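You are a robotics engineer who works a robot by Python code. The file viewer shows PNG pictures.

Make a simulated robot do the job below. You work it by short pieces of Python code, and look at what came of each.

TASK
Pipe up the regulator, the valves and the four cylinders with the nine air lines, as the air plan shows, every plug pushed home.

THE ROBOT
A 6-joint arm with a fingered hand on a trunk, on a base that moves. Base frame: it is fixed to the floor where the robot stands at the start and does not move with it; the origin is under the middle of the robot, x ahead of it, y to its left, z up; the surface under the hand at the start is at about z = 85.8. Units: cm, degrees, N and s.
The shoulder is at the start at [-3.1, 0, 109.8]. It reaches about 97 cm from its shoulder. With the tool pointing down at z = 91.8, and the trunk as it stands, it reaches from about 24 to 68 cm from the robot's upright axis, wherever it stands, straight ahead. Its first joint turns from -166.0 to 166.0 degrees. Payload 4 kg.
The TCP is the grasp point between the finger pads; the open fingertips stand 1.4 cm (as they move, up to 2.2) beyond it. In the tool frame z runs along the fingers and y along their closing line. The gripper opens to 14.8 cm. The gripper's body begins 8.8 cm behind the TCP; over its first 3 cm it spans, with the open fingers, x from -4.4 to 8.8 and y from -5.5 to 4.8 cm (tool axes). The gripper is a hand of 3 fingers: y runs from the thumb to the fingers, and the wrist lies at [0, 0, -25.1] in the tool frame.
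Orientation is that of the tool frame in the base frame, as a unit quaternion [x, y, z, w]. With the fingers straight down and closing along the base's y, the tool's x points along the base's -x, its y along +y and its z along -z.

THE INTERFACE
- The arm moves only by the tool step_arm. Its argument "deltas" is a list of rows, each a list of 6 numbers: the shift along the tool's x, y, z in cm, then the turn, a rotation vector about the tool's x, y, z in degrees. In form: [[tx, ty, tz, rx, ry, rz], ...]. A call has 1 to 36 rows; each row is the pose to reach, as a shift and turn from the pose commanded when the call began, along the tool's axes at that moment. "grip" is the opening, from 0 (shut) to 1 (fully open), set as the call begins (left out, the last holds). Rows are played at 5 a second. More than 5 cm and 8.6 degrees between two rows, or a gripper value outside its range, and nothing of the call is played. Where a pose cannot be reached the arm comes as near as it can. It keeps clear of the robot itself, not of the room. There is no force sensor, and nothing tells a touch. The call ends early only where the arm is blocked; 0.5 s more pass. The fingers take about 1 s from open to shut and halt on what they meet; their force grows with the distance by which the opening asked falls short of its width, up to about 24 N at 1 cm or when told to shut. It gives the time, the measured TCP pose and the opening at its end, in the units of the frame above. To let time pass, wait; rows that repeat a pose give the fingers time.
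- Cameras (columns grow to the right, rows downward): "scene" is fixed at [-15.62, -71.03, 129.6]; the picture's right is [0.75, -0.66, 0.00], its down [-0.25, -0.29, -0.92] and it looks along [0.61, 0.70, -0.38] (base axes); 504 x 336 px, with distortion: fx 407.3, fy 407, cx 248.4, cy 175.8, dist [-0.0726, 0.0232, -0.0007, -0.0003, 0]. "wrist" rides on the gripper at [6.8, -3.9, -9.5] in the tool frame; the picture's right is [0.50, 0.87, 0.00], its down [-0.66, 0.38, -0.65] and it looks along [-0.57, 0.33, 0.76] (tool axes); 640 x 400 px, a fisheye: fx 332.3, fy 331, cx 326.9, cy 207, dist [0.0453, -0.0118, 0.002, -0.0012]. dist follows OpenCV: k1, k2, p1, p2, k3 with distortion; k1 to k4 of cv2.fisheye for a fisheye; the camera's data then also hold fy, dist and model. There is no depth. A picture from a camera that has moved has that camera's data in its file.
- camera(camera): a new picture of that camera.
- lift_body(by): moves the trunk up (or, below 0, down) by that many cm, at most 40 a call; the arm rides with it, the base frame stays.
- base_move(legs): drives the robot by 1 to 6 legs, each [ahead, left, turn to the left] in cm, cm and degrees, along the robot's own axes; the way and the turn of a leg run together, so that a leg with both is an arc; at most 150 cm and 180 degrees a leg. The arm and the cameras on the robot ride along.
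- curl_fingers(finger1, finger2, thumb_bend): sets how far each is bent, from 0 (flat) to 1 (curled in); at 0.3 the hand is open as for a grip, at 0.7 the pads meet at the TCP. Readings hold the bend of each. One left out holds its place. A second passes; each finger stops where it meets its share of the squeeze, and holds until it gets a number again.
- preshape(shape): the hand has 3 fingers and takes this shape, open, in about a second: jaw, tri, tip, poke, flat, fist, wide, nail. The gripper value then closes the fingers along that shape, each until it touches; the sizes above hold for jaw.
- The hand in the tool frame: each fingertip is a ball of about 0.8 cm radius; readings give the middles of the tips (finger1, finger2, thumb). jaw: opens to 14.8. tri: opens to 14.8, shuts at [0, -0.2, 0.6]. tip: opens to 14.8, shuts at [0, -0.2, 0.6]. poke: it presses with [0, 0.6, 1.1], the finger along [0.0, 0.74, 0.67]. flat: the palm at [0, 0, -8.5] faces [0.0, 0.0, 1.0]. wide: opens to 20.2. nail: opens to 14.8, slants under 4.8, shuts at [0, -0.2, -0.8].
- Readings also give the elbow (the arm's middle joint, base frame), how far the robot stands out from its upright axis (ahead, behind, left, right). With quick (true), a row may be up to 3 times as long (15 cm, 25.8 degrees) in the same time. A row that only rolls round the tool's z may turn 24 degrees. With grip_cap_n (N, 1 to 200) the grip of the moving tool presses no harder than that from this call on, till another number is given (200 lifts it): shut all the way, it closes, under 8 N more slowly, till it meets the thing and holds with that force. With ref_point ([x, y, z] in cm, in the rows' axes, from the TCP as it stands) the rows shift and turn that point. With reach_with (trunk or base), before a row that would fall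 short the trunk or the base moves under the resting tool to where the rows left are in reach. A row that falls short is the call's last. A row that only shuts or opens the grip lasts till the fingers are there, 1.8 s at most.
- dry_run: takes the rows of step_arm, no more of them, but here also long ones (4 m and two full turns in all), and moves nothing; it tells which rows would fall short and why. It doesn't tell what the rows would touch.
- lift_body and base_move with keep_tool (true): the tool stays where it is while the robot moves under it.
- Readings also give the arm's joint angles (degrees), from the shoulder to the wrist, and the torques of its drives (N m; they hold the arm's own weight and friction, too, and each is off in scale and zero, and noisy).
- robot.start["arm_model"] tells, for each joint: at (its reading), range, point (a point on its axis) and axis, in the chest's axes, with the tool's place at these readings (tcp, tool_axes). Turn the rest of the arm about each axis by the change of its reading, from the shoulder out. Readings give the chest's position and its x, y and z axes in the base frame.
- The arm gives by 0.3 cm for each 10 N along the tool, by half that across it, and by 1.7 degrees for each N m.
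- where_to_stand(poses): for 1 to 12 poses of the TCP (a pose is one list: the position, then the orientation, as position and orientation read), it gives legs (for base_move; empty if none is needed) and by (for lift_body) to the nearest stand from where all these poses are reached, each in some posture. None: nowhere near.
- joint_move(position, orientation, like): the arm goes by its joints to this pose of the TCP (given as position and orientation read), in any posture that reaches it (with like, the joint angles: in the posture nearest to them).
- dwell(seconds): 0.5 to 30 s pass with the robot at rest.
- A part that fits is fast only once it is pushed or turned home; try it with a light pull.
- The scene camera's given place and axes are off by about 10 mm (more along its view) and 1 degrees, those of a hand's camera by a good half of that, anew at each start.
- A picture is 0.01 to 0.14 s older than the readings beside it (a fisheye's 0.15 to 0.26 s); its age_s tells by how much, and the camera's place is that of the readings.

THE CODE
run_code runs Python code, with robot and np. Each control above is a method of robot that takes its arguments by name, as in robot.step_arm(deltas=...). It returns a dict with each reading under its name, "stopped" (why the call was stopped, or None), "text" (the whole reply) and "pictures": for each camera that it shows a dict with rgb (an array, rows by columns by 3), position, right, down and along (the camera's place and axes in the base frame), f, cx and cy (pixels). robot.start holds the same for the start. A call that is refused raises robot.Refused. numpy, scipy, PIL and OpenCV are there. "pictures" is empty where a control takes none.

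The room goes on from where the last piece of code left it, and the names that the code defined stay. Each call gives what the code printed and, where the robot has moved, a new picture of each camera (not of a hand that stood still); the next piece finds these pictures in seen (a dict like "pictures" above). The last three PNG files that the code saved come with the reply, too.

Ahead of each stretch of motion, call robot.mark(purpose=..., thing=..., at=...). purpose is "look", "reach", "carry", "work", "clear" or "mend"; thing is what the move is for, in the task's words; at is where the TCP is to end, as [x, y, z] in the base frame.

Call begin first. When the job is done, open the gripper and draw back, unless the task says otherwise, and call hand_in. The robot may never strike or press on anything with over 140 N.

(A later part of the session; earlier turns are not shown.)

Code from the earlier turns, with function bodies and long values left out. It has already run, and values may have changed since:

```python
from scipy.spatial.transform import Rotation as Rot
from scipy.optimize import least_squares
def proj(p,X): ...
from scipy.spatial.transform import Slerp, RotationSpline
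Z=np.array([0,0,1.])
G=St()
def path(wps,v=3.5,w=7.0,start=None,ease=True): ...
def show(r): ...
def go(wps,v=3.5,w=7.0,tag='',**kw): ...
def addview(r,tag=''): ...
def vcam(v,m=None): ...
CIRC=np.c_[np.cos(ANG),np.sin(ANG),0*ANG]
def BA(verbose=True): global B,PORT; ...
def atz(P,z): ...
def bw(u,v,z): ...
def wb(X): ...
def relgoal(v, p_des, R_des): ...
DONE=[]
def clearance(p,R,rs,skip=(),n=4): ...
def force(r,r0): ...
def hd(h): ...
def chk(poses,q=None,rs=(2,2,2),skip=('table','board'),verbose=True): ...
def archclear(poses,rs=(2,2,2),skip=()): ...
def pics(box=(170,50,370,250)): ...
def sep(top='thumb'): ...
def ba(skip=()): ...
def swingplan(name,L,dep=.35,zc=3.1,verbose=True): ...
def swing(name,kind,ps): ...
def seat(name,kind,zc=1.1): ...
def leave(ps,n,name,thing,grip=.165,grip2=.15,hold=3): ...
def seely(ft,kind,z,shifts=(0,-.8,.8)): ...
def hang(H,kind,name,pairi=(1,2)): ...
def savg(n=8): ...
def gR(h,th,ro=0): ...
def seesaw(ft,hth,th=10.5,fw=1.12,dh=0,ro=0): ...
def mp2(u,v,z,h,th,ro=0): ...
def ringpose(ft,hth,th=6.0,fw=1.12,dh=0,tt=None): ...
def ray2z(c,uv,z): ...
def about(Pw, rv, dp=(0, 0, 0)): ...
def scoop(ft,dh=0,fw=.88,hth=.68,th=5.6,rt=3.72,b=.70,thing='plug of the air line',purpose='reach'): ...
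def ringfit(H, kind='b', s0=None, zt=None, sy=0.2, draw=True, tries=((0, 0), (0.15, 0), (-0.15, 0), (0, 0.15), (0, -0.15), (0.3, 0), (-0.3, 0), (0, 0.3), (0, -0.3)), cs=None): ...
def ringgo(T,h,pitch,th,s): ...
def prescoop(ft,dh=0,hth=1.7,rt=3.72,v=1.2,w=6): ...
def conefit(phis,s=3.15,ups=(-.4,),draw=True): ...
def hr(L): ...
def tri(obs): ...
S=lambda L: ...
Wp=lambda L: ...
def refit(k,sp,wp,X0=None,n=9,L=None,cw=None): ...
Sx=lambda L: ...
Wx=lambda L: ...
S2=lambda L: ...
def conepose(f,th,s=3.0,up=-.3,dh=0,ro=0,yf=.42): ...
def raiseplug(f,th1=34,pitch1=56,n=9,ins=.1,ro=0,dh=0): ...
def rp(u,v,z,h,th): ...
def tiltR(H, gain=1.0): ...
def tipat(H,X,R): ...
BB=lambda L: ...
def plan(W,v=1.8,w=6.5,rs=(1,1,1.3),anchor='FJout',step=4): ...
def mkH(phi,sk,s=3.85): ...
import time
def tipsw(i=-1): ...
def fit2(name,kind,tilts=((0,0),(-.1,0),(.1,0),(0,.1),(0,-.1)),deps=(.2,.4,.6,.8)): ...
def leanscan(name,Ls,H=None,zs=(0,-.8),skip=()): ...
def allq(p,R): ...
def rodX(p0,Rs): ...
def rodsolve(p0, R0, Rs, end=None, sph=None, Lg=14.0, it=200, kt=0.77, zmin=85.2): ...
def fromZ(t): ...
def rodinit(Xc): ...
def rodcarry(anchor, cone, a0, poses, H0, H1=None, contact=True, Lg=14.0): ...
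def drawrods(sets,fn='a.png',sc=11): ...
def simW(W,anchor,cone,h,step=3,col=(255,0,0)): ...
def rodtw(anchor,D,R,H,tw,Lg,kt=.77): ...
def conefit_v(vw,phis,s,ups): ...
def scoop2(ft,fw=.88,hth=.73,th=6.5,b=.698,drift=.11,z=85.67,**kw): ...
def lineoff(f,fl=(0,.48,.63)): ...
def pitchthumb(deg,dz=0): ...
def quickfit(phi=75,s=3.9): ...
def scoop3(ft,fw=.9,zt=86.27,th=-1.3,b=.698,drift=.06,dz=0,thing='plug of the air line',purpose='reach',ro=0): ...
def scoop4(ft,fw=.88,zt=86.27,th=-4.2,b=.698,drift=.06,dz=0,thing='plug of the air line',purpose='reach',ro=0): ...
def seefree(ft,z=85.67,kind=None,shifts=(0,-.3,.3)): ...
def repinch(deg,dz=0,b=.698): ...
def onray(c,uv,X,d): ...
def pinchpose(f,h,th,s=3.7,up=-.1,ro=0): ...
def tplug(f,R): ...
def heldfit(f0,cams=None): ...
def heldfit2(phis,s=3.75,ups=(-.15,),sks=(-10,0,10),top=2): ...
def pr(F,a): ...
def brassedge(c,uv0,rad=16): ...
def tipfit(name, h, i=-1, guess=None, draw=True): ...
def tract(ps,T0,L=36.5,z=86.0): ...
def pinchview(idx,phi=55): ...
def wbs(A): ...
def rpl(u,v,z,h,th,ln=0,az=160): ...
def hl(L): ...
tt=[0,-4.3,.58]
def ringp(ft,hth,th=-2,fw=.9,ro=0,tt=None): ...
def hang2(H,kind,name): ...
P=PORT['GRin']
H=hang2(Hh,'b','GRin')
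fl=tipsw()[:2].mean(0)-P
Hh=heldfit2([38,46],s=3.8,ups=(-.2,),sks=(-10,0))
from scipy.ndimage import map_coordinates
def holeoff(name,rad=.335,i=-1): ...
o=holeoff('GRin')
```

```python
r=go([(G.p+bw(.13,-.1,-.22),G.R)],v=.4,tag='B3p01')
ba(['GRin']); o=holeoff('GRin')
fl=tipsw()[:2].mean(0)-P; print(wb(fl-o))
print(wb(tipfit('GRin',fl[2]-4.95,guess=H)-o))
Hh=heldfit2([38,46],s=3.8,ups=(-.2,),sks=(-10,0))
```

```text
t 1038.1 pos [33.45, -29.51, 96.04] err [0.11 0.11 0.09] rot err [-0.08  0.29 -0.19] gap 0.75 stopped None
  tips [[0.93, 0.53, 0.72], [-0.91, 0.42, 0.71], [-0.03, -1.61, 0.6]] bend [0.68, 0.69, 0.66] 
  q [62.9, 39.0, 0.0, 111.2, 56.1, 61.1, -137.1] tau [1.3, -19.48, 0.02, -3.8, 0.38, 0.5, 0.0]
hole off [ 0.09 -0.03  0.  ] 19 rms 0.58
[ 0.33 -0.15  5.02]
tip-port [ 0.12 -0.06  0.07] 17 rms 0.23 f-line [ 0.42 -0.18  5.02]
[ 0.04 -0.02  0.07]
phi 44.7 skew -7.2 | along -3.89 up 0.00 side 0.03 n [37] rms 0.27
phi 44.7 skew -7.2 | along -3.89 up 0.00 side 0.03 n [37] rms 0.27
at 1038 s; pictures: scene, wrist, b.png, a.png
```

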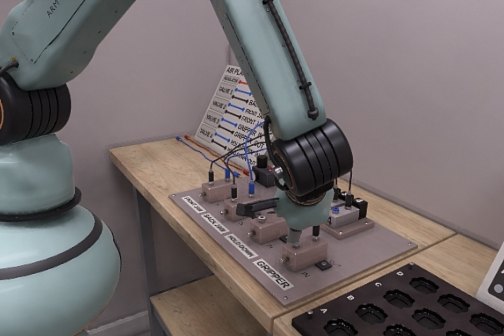

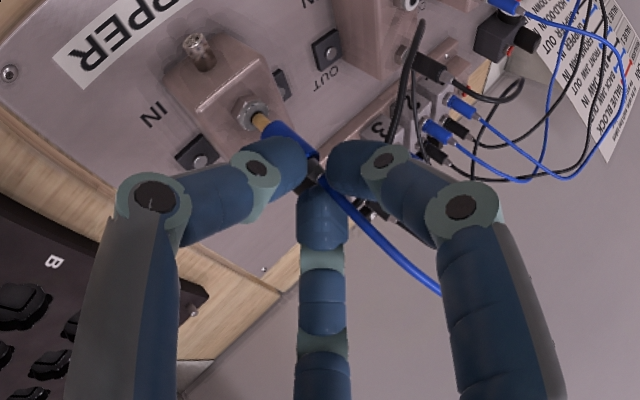

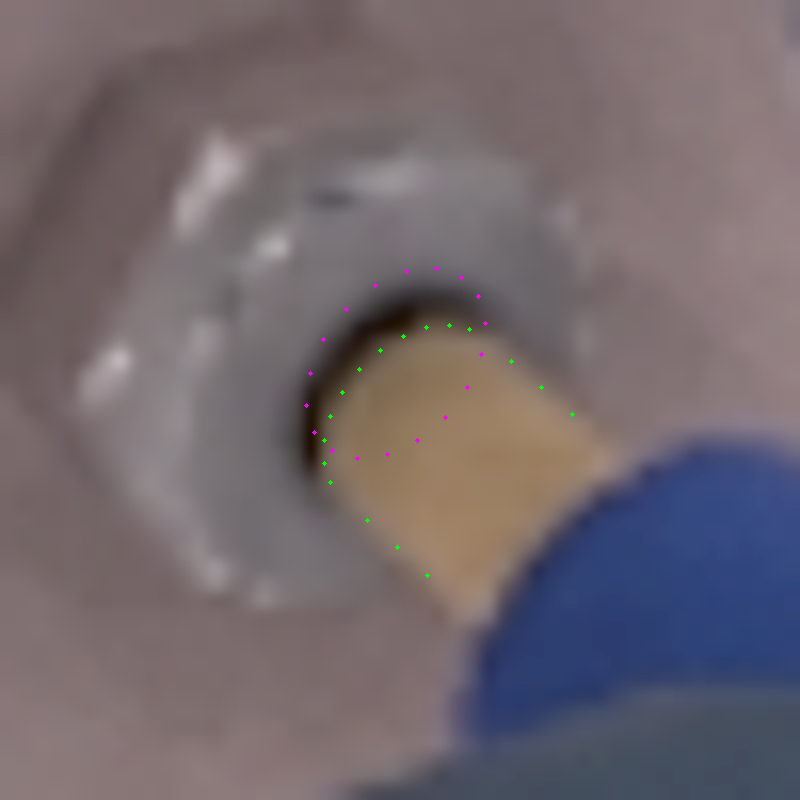

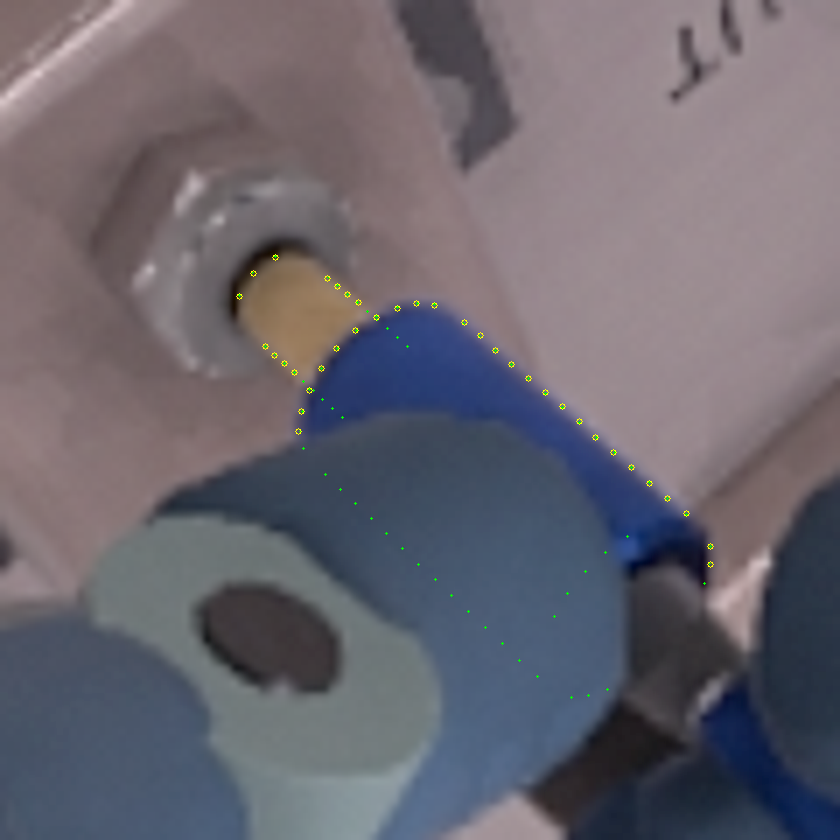

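```python
rfree=G.r
robot.mark(purpose='work',thing='third blue air line, push plug into GRIPPER IN',at=(G.p-Z*1.3).tolist())
r=go([(G.p+bw(-.03,.02,-.33),G.R)],v=.35,tag='B3in0')
ba(['GRin'])
fl=tipsw()[:2].mean(0)-P; print(wb(fl),force(G.r,rfree),sep())
Hh=heldfit2([38,46],s=3.8,ups=(-.2,),sks=(-10,0))
```

```text
t 1039.1 pos [33.26, -29.43, 95.71] err [-0.06  0.17  0.09] rot err [-0.08  0.29 -0.19] gap 0.74 stopped None
  tips [[0.93, 0.53, 0.72], [-0.9, 0.48, 0.72], [0.04, -1.48, 0.6]] bend [0.68, 0.69, 0.66] 
  q [62.9, 39.4, 0.0, 111.1, 56.3, 60.9, -137.5] tau [0.76, -18.97, -0.33, -3.86, 0.16, 0.39, 0.03]
[ 0.36 -0.17  4.69] [ 0.26 -0.34  1.15] 1.83
phi 44.5 skew -6.6 | along -3.82 up -0.02 side 0.03 n [33] rms 0.19
phi 44.7 skew -6.5 | along -3.81 up -0.02 side 0.02 n [33] rms 0.21
at 1039 s; pictures: scene, wrist, a.png
```

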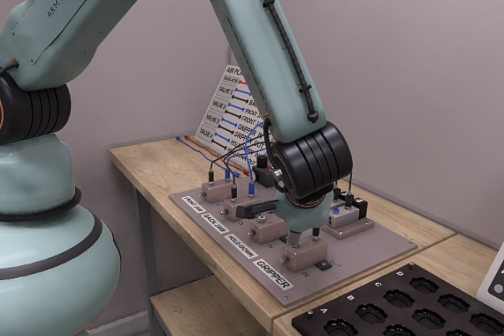

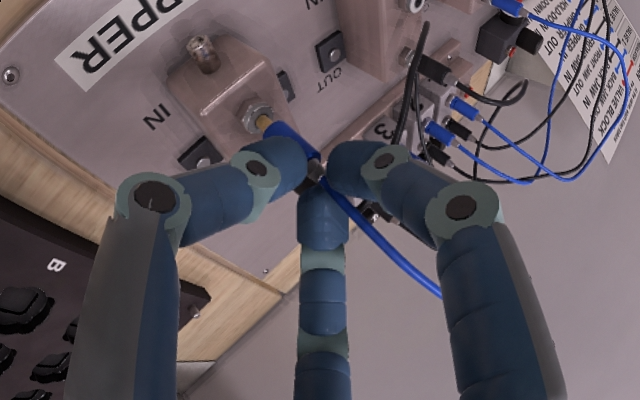

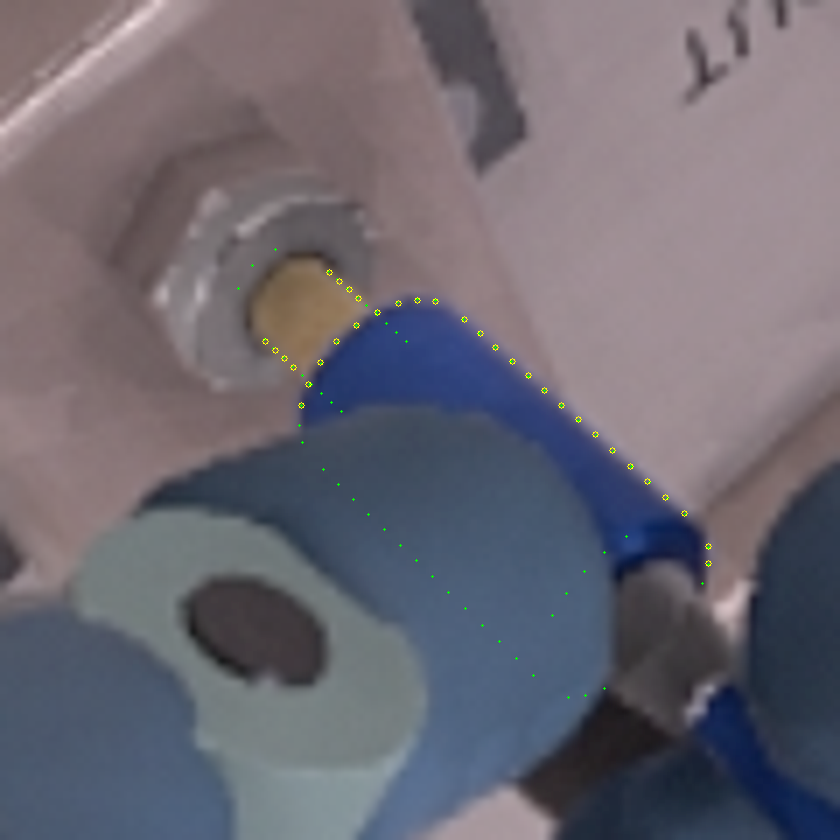

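```python
r=go([(G.p+bw(-.12,.07,-.85),G.R)],v=.35,tag='B3in1')
ba(['GRin'])
fl=tipsw()[:2].mean(0)-P; print(wb(fl),force(G.r,rfree),sep())
q=fit2('GRin','b')
```

```text
t 1040.7 pos [33.13, -29.32, 95.1] err [-0.08  0.19  0.33] rot err [-0.    0.2  -0.08] gap 0.59 stopped None
  tips [[0.84, 0.34, 0.67], [-0.78, 0.33, 0.71], [0.0, -1.5, 0.73]] bend [0.69, 0.69, 0.67] 
  q [63.0, 40.1, 0.0, 111.3, 56.8, 60.5, -138.4] tau [1.46, -15.98, 0.03, -2.69, -0.37, -0.59, 0.11]
[ 0.05 -0.15  4.05] [ 1.09 -0.04  7.12] 1.62
94 F [-0.09 -0.05  0.65] a [ 0.14  0.06 -0.99] [24, 0] 0.16
91 F [-0.1  -0.06  0.67] a [ 0.15  0.06 -0.99] [24, 0] 0.18
91 F [-0.07 -0.05  0.63] a [ 0.13  0.05 -0.99] [24, 0] 0.19
tips [array([-0.51,  0.41,  4.2 ]), array([ 0.61, -0.72,  3.9 ]), array([-1.  , -0.9 ,  2.74])]
at 1041 s; pictures: scene, wrist, a.png
```

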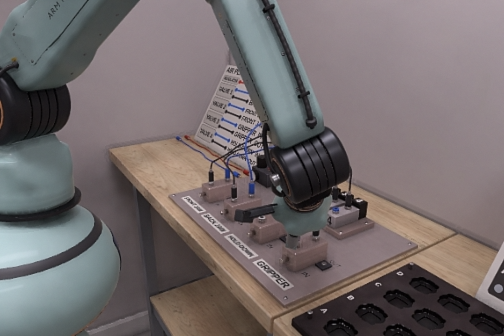

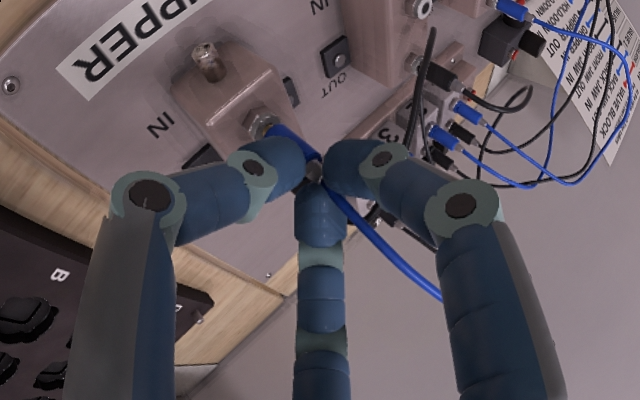

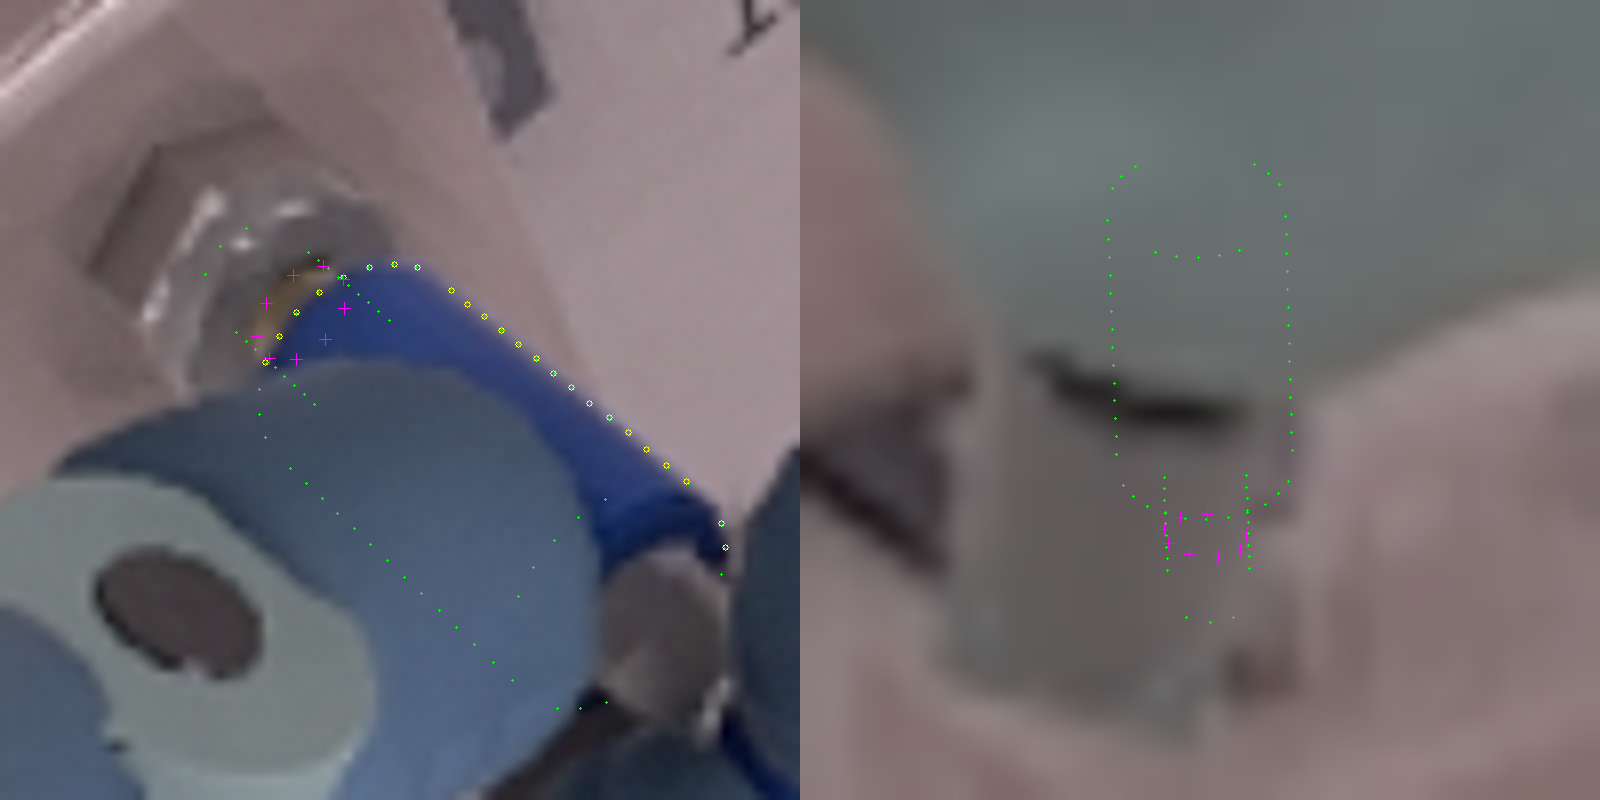

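```python
for L in (180,190,200):
    print(L); ps=swingplan('GRin',L,dep=.55,zc=2.95)
```

```text
180
plug [0.34, 0.39, 0.42, 0.46, 0.48, 0.41, 0.38, 0.4, 0.45, 0.5, 0.52] (1.43, 'f1.2', 'GR') [(-1.0, 'f1.1', 'K3', 10), (6.6, 'f1.0', 'K4', 10)]
rows 11 end q [ 40.  29.   0. 115.   5.  32. -35.] min margin [102.  79.  99.  28. 107.  57.  37.] min q6 30 max step 15 err 0.01 clear ((2.02, 'f2.2', 'P_GRout'), 4)
190
plug [0.34, 0.39, 0.43, 0.47, 0.49, 0.41, 0.38, 0.4, 0.46, 0.5, 0.52] (1.43, 'f2.2', 'GR') [(-0.9, 'f1.1', 'K3', 10), (6.5, 'f1.0', 'K4', 10)]
rows 11 end q [ 40.  29.   0. 115.   5.  32. -45.] min margin [102.  79.  99.  29. 108.  57.  36.] min q6 31 max step 14 err 0.00 clear ((1.88, 'f2.2', 'P_GRout'), 6)
200
plug [0.35, 0.4, 0.45, 0.49, 0.45, 0.39, 0.4, 0.45, 0.5, 0.52] (1.17, 'f2.1', 'P_GRout') [(-0.5, 'f1.1', 'K3', 9), (6.7, 'f1.0', 'K4', 9)]
rows 10 end q [ 40.  29.   0. 115.   5.  32. -55.] min margin [102.  79.  99.  30. 108.  57.  36.] min q6 32 max step 14 err 0.00 clear ((1.45, 'f2.2', 'P_GRout'), 9)
at 1041 s; pictures: none, as the robot has not moved
```

```python
ps=swingplan('GRin',200,dep=.55,zc=2.95,verbose=False)
f=swing('GRin','b',ps)
pics((200,80,400,280))
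```

```text
t 1043.9 pos [33.68, -28.67, 93.81] err [-0.04  0.15  0.06] rot err [0.08 0.16 0.12] gap 2.63 stopped None
  tips [[1.82, 1.1, 0.55], [-1.82, 1.1, 0.61], [-0.02, -2.09, 0.63]] bend [0.63, 0.63, 0.63] 
  q [40.0, 29.0, 0.0, 115.8, 5.4, 32.0, -55.2] tau [1.3, -17.76, -0.18, -4.6, 0.03, -0.08, 0.02]
gap 0.63 axis [ 0.05 -0.   -1.  ] tilt 2.9 at port [-0.08 -0.03] [45] rms 0.50 sd [0.02 0.02 0.04 0.01 0.01] | tool F [-0.04 -0.13  2.37] [-0.02  0.04  1.  ]
TCP-port [-0.01  0.05  3.  ]
at 1044 s; pictures: scene, wrist, b.png, w.png, s.png
```

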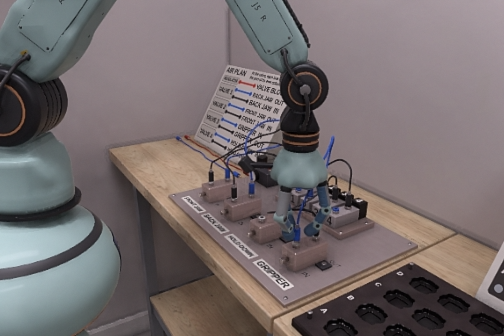

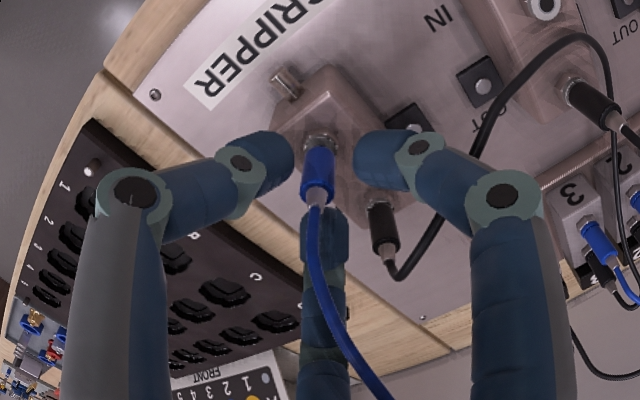

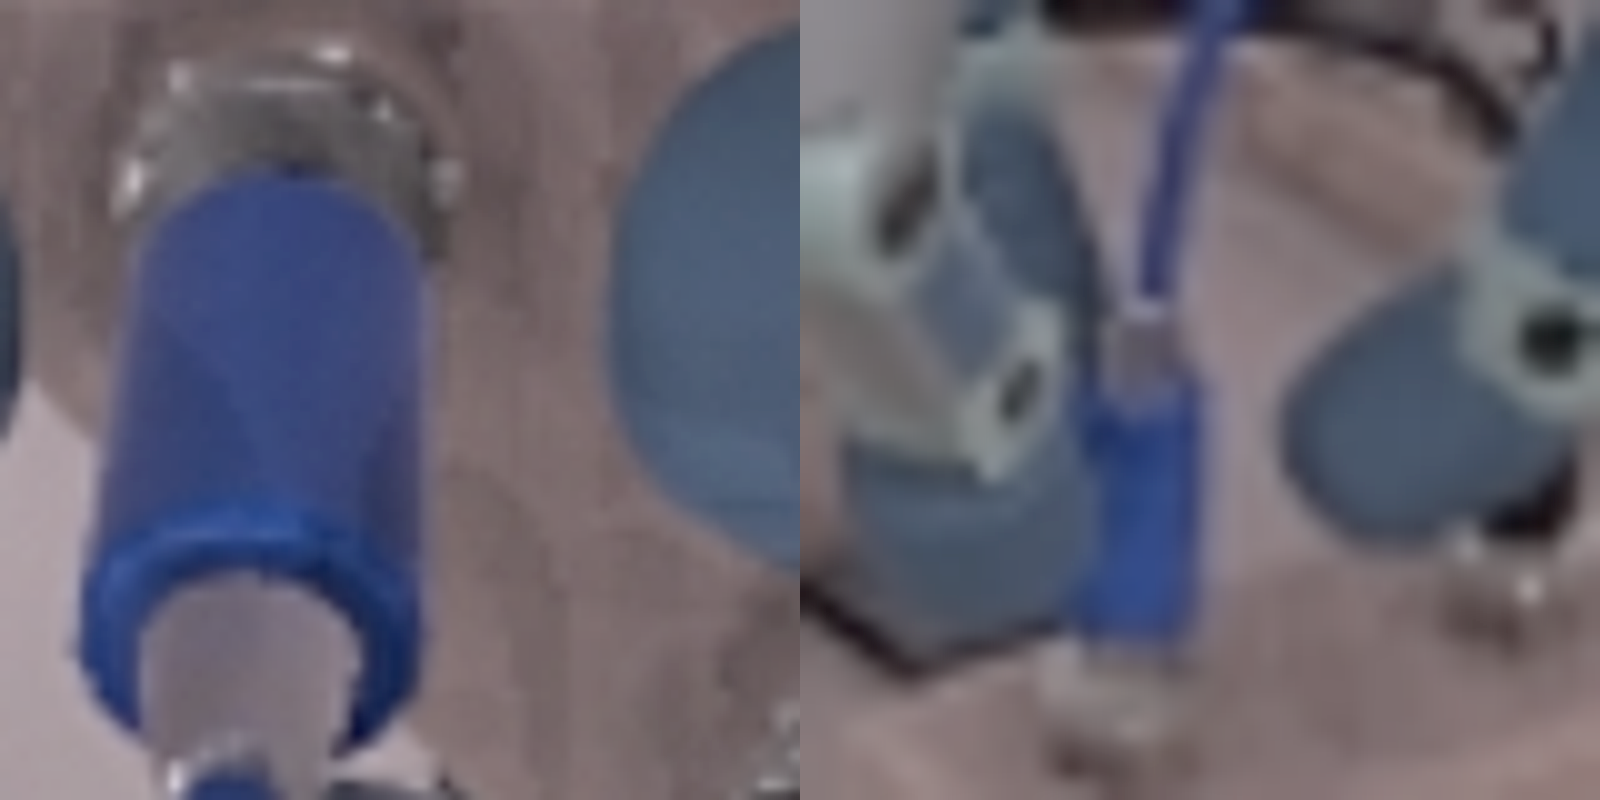

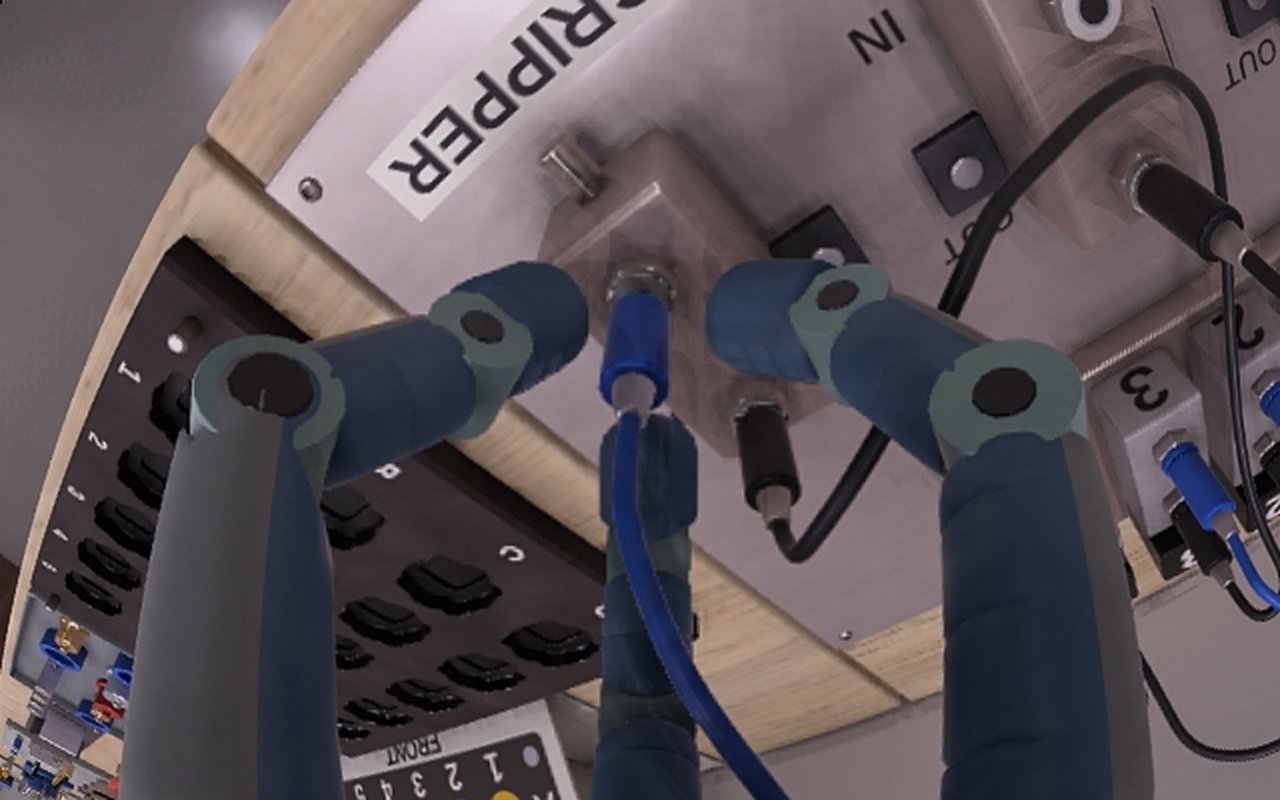

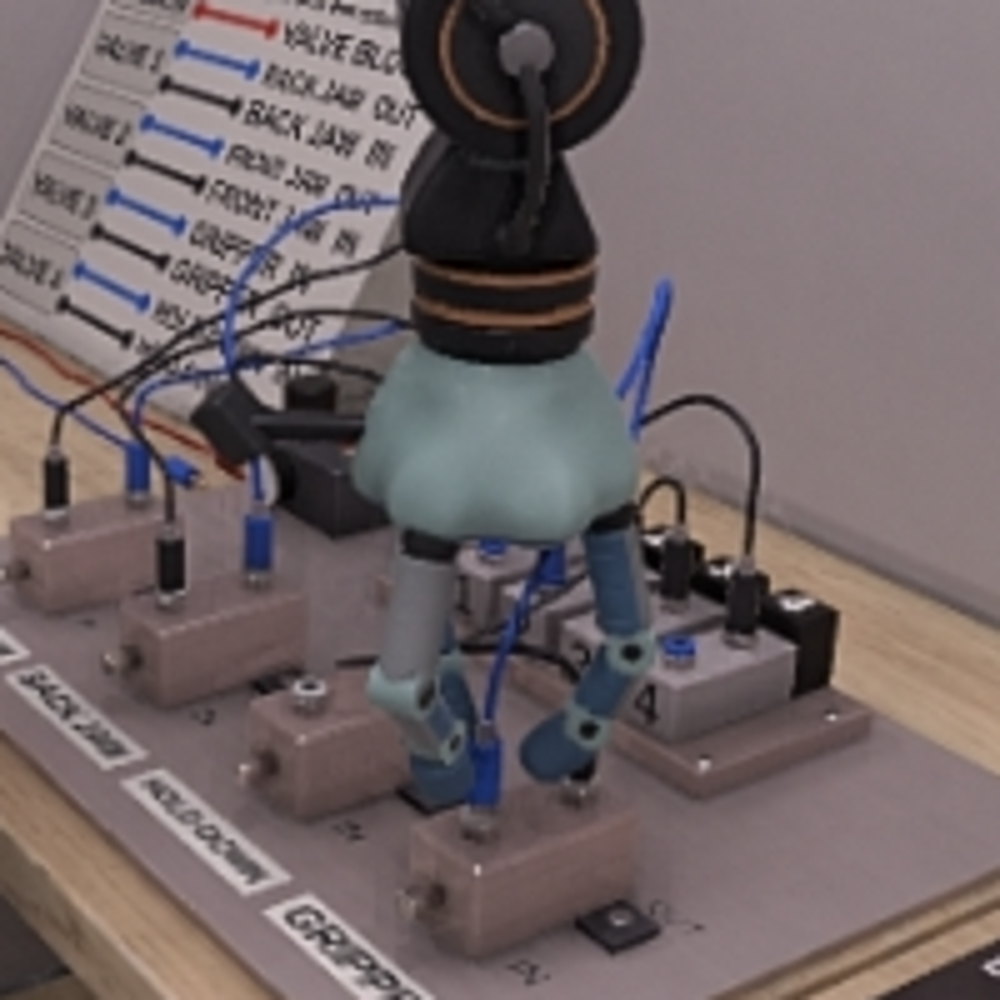

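```python
seat('GRin','b')
```

```text
t 1047.3 pos [33.61, -28.64, 93.03] err [0.15 0.22 1.13] rot err [-0.28 -0.28  0.12] gap 1.0 stopped None
  tips [[0.8, 0.48, 0.36], [-0.91, 0.81, 0.48], [0.0, -1.02, 0.49]] bend [0.7, 0.69, 0.67] 
  q [40.2, 30.1, 0.0, 116.0, 5.8, 30.3, -55.7] tau [2.16, -3.78, 0.08, 2.71, -0.64, 0.31, 0.09]
  cmd 1.10 TCP over port 2.23 force [ 3.73  2.97 30.15]
  cmd 2.85 TCP over port 2.50 force [  5.05   2.04 -10.8 ]
at 1049 s; pictures: scene, wrist, a.png, b.png
```

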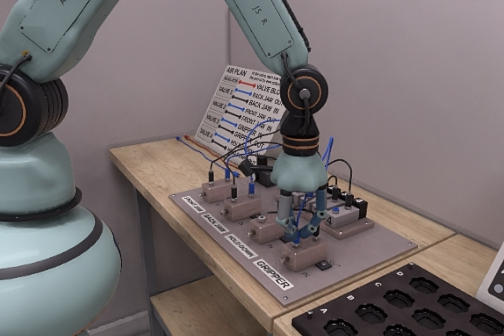

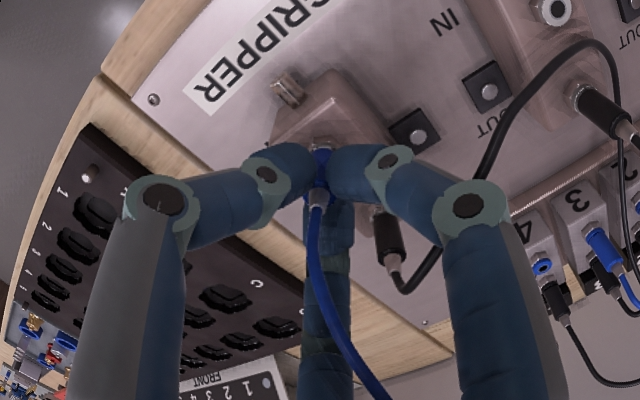

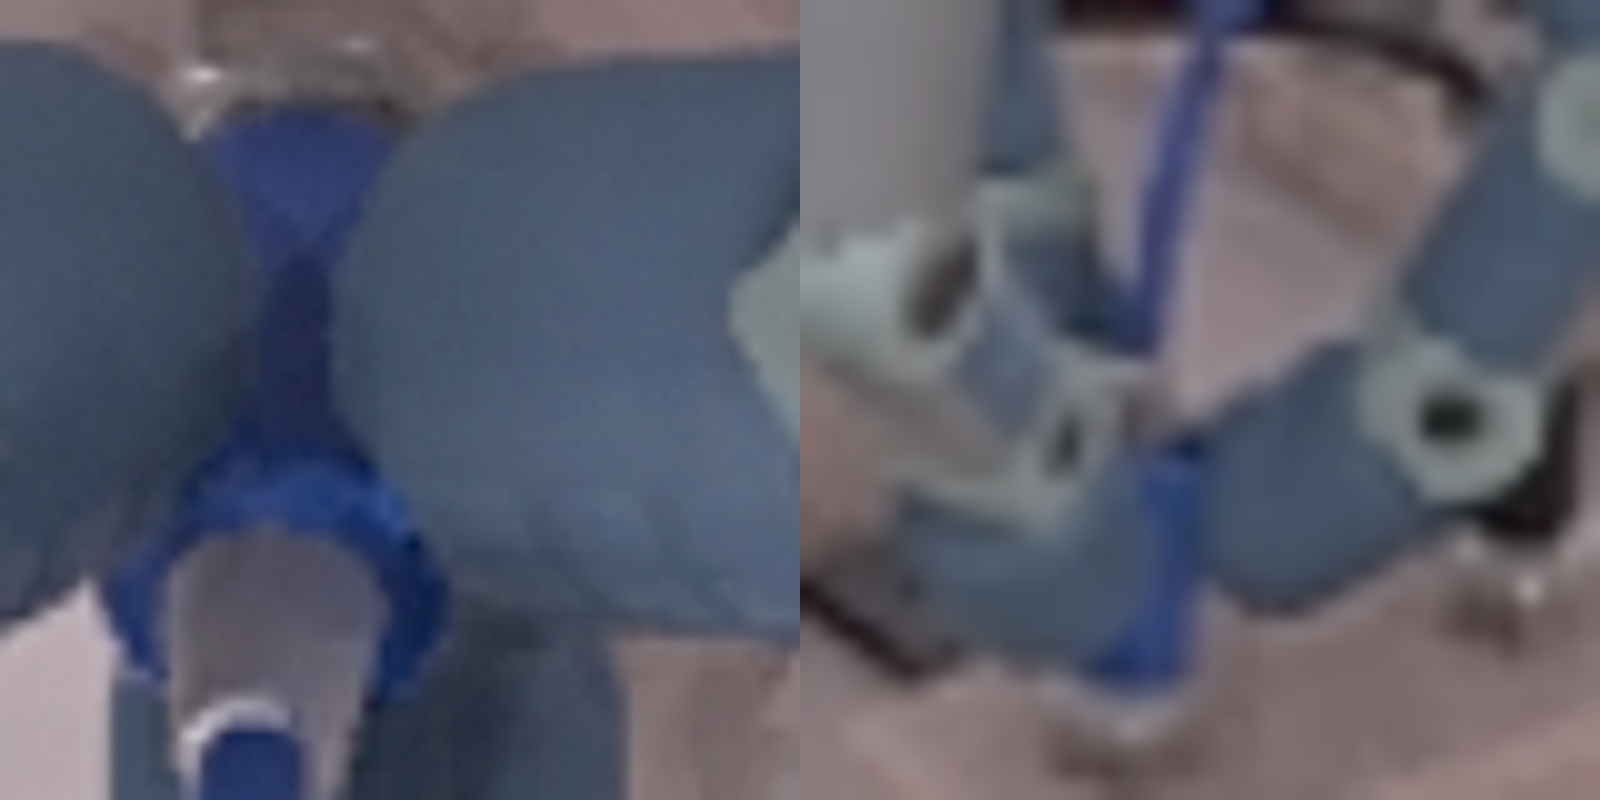

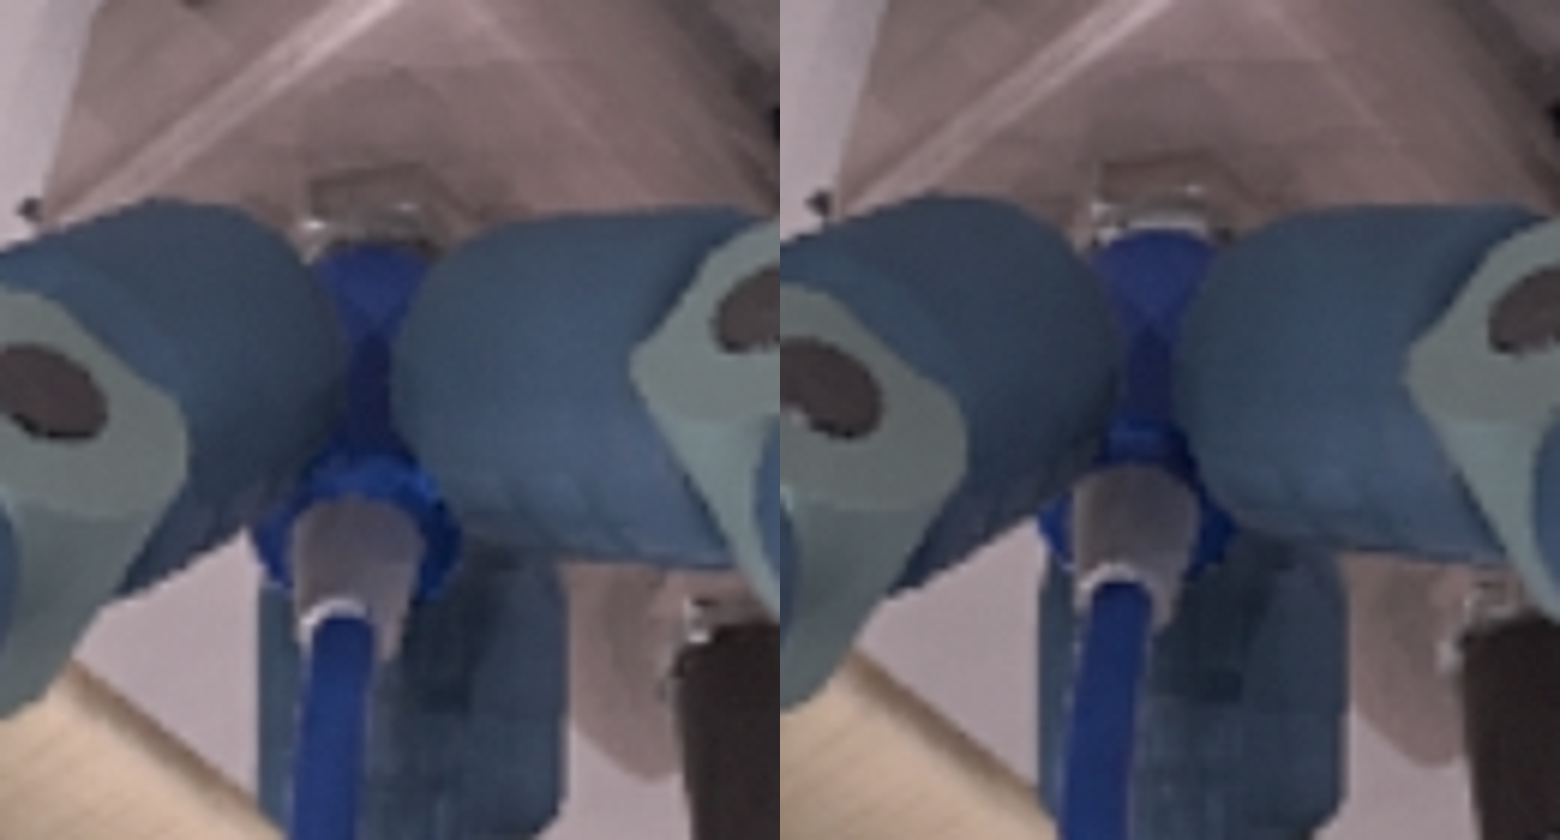

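```python
DONE.append('GRin'); D0=list(DONE)
ft=dict(F=bw(51.8,21.37,85.66),a=hd(270))
g=ringp(ft,3.2,tt=tt); p0=G.p.copy(); R0=G.R
Rm=Slerp([0,1],Rot.concatenate([R0,g[1]]))
up=[(p0+Z*.05,R0)]*2+path([(atz(p0,98),R0),(atz(p0+bw(-2.2,-.6,0),106),R0)],v=2.4,w=6,start=(p0,R0),ease=False)
rest=path([(bw(35.5,-16,111),Rm(.15)),(bw(39,4,112),Rm(.55)),(bw(47,22,108),Rm(.92)),(atz(g[0],97),g[1]),g],v=4.2,w=7,start=up[-1])
ps=up+rest
Q=chk(ps,rs=(1.9,1.9,1.9),skip=('table','board','c_GRin','P_GRin')); print(archclear(ps[8:],rs=(1.9,1.9,1.9))[:3]); print(clearance(*g,(1.5,1.5,4.3),skip=('table','board')))
for W in ([(50,26,100,270,0,0),(46,28,115,270,8,4),(44,27,130,272,14,12),(44,22,143,275,18,24),(45,10,152,280,20,32),(46,-10,152,280,22,32),(48,-29,150,282,24,28),(51,-31,138,284,25,12),(52,-31,130,285,24,3)],):
    ph=path(hl(W),v=3,w=6,start=g); Qh=chk(ph,q=Q[-1,:7],rs=(1,1,1.3)); print(np.round(Qh[::4,:7]))
```

```text
rows 26 end q [-15.  47.   0.  86.   1.  42. -66.] min margin [120.  71.  99.  27. 158.  58. 106.] min q6 32 max step 6 err 0.00 clear ((1.69, 'f2.2', 'P_GRout'), 0)
[(7.3, 'th.0', 'B2', 16), (8.0, 'f2.2', 'B1', 7), (8.2, 'cam', 'K1', 17)]
[(2.09, 'f2.1', 'sign'), (2.33, 'th.1', 'REG'), (2.37, 'th.0', 'knob'), (2.85, 'th.1', 'gauge')]
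rows 45 end q [  34.   20.    0.   66.  -16.   72. -126.] min margin [128.  73.  99.  49. 117.   8.  46.] min q6 44 max step 6 err 0.02 clear ((2.91, 'f2.0', 'sign'), 0)
[[ -15.   45.    0.   87.    1.   44.  -66.]
 [ -19.   33.    0.   87.   -4.   56.  -60.]
 [ -26.   25.    0.   81.  -11.   72.  -51.]
 [ -31.   20.    0.   72.  -20.   88.  -48.]
 [ -36.   18.    0.   59.  -32.  102.  -52.]
 [ -35.   13.    0.   52.  -44.  107.  -63.]
 [ -25.    3.    0.   60.  -47.   99.  -74.]
 [  -6.   -4.    0.   69.  -40.   86.  -85.]
 [  16.   -4.    0.   69.  -28.   75. -102.]
 [  34.    3.    0.   63.  -16.   69. -120.]
 [  35.   12.    0.   64.  -16.   71. -125.]
 [  34.   20.    0.   66.  -16.   72. -126.]]
at 1049 s; pictures: none, as the robot has not moved
```

```python
r=leave(ps,len(up),'GRin','near plug of the fourth blue air line',grip=.17,grip2=.15,hold=1)
r=robot.curl_fingers(finger1=.66,finger2=.66,thumb_bend=.513); G.r=r; time.sleep(.5); addview(r,'hover'); show(r)
ba(); f1=seely(ft,'b',85.66,(0,-.4,.4))
pics((170,80,400,290))
```

```text
t 1055.6 pos [55.12, 15.92, 89.66] err [-0.07  0.11  0.07] rot err [-0.13  0.29 -0.08] gap 2.22 stopped None
  tips [[1.58, 0.91, 0.62], [-1.59, 0.9, 0.55], [-0.04, -1.92, 0.5]] bend [0.64, 0.64, 0.64] 
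  q [-15.1, 46.8, 0.0, 85.8, 1.1, 42.6, -66.1] tau [-0.5, -22.41, -0.08, -5.67, -0.03, -0.07, 0.09]
t 1056.5 pos [55.12, 15.93, 89.66] err [-0.07  0.12  0.07] rot err [-0.13  0.29 -0.08] gap 3.69 stopped None
  tips [[1.32, 0.77, 0.56], [-1.4, 0.75, 0.57], [-0.02, -4.26, 0.68]] bend [0.66, 0.66, 0.51] 
  q [-15.1, 46.8, 0.0, 85.8, 1.0, 42.6, -66.1] tau [-0.26, -23.0, -0.04, -5.83, -0.07, -0.03, 0.03]
lying [51.85 21.31 85.66] heading -90.0 phi 92.2 skew -0.1 | along -4.30 up 3.42 side -0.02 n [63] rms 0.28
at 1057 s; pictures: scene, wrist, a.png, w.png, s.png
```

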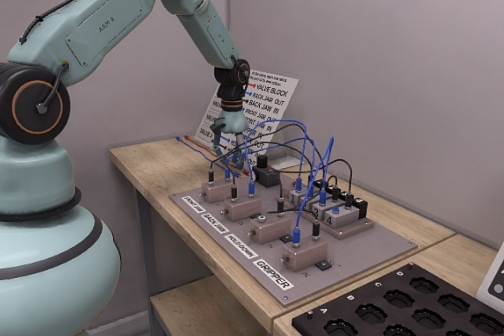

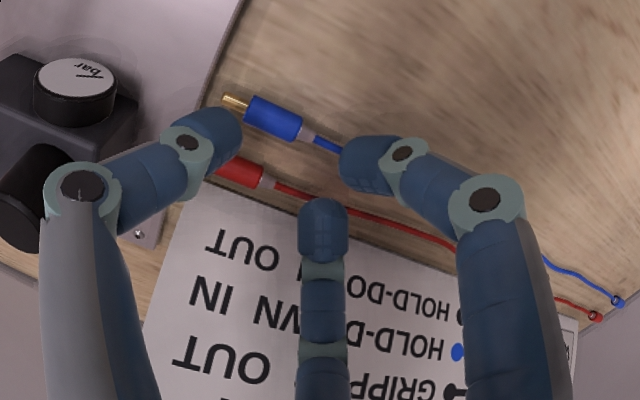

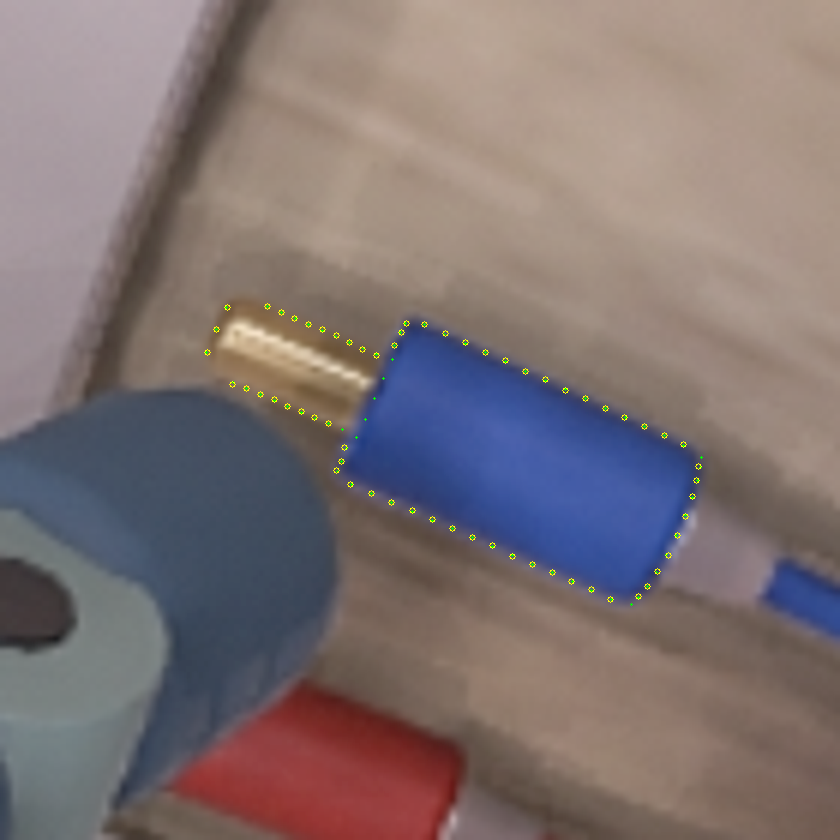

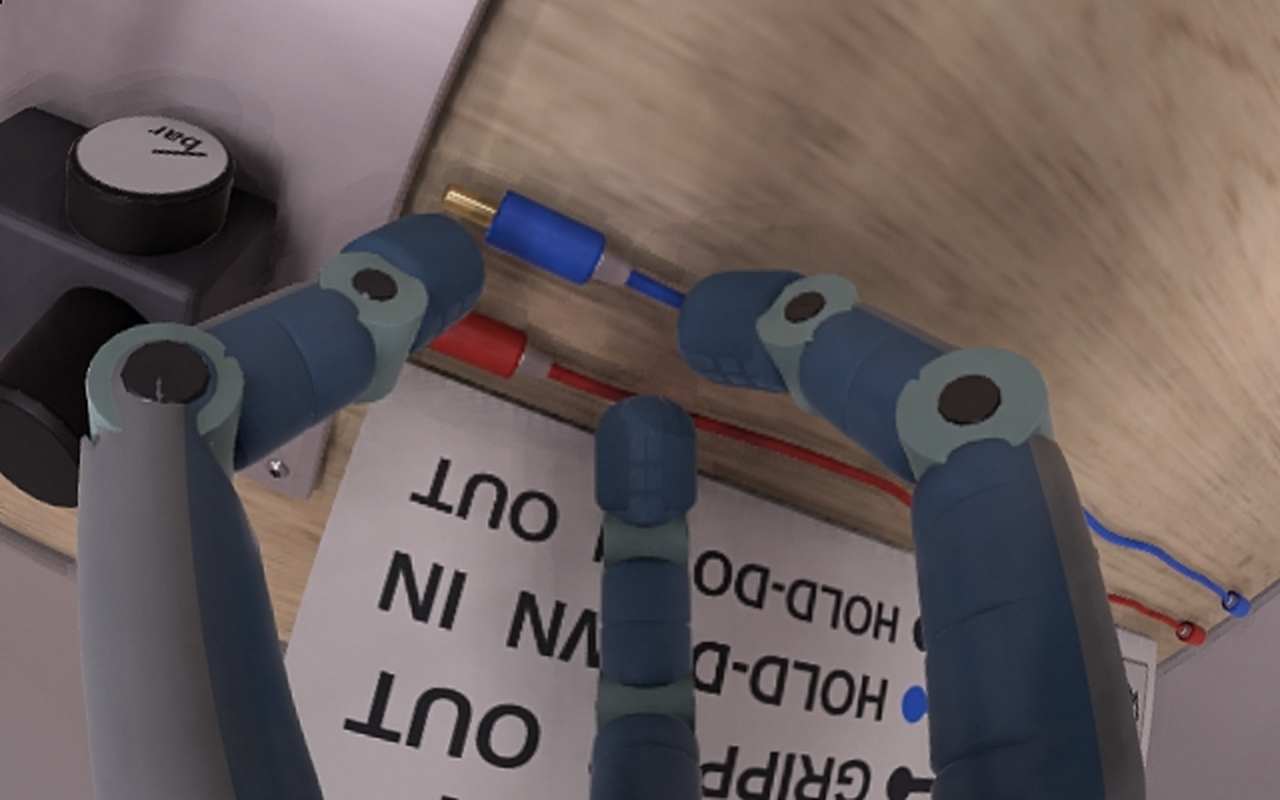

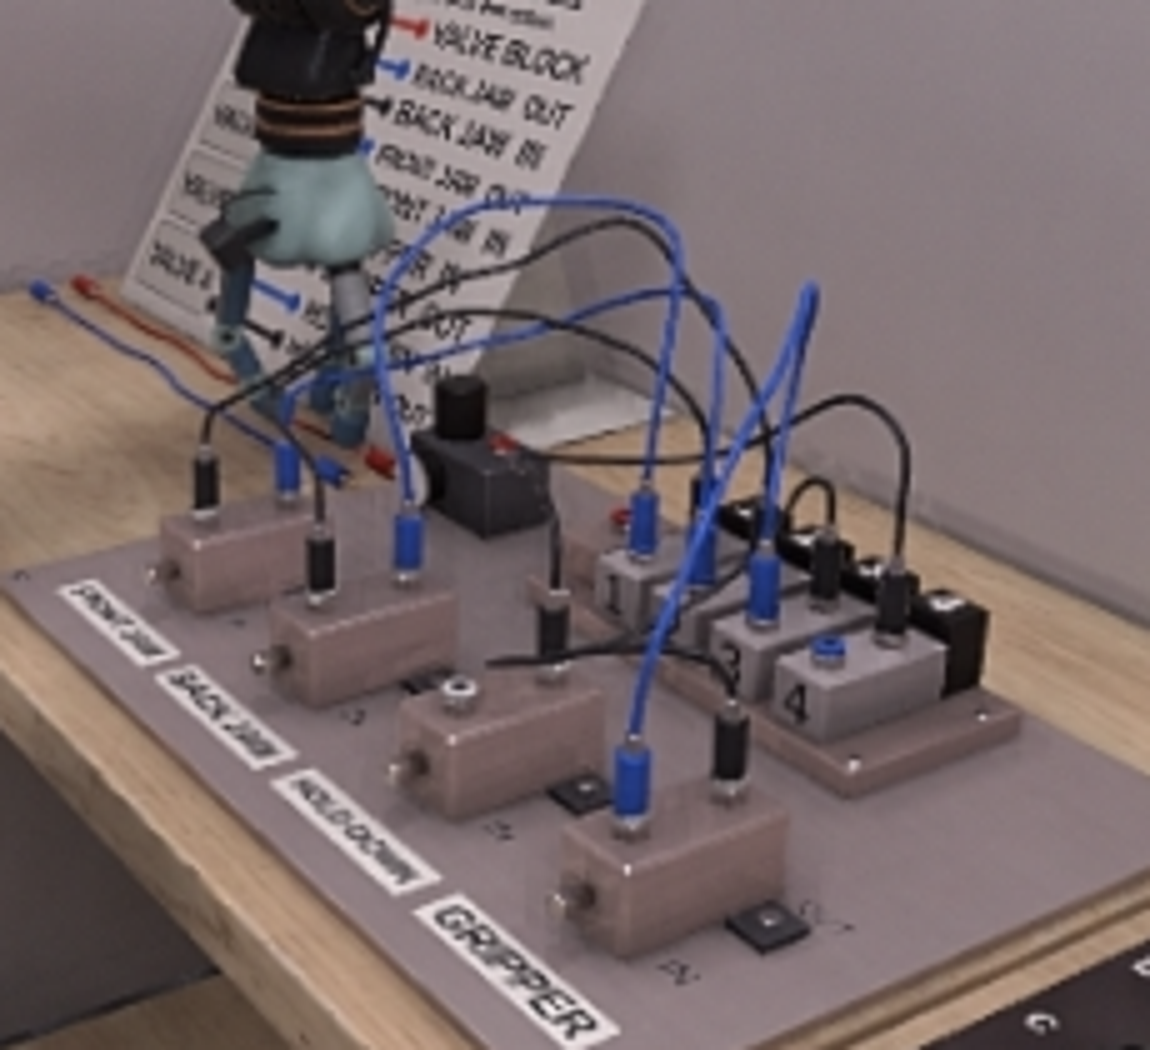

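```python
g=relgoal(G.views[-1],*ringp(f1,1.6,th=-2,fw=.9))
robot.mark(purpose='reach',thing='near plug of the fourth blue air line',at=g[0].tolist())
r=go([g],v=1.0,w=4,tag='hover2')
f2=seely(f1,'b',85.66,(0,-.2,.2))
```

```text
t 1057.6 pos [55.22, 15.76, 88.17] err [0.01 0.16 0.09] rot err [ 0.19  0.   -0.07] gap 3.74 stopped None
  tips [[1.29, 0.71, 0.64], [-1.4, 0.75, 0.57], [-0.02, -4.26, 0.68]] bend [0.66, 0.66, 0.51] 
  q [-14.8, 48.2, 0.0, 86.1, 1.5, 40.6, -66.9] tau [-0.51, -23.71, -0.24, -5.27, -0.04, -0.08, 0.07]
lying [51.9  21.33 85.64] heading -89.9 phi 92.0 skew -0.1 | along -4.10 up 1.85 side 0.06 n [55] rms 0.44
at 1058 s; pictures: scene, wrist, a.png
```

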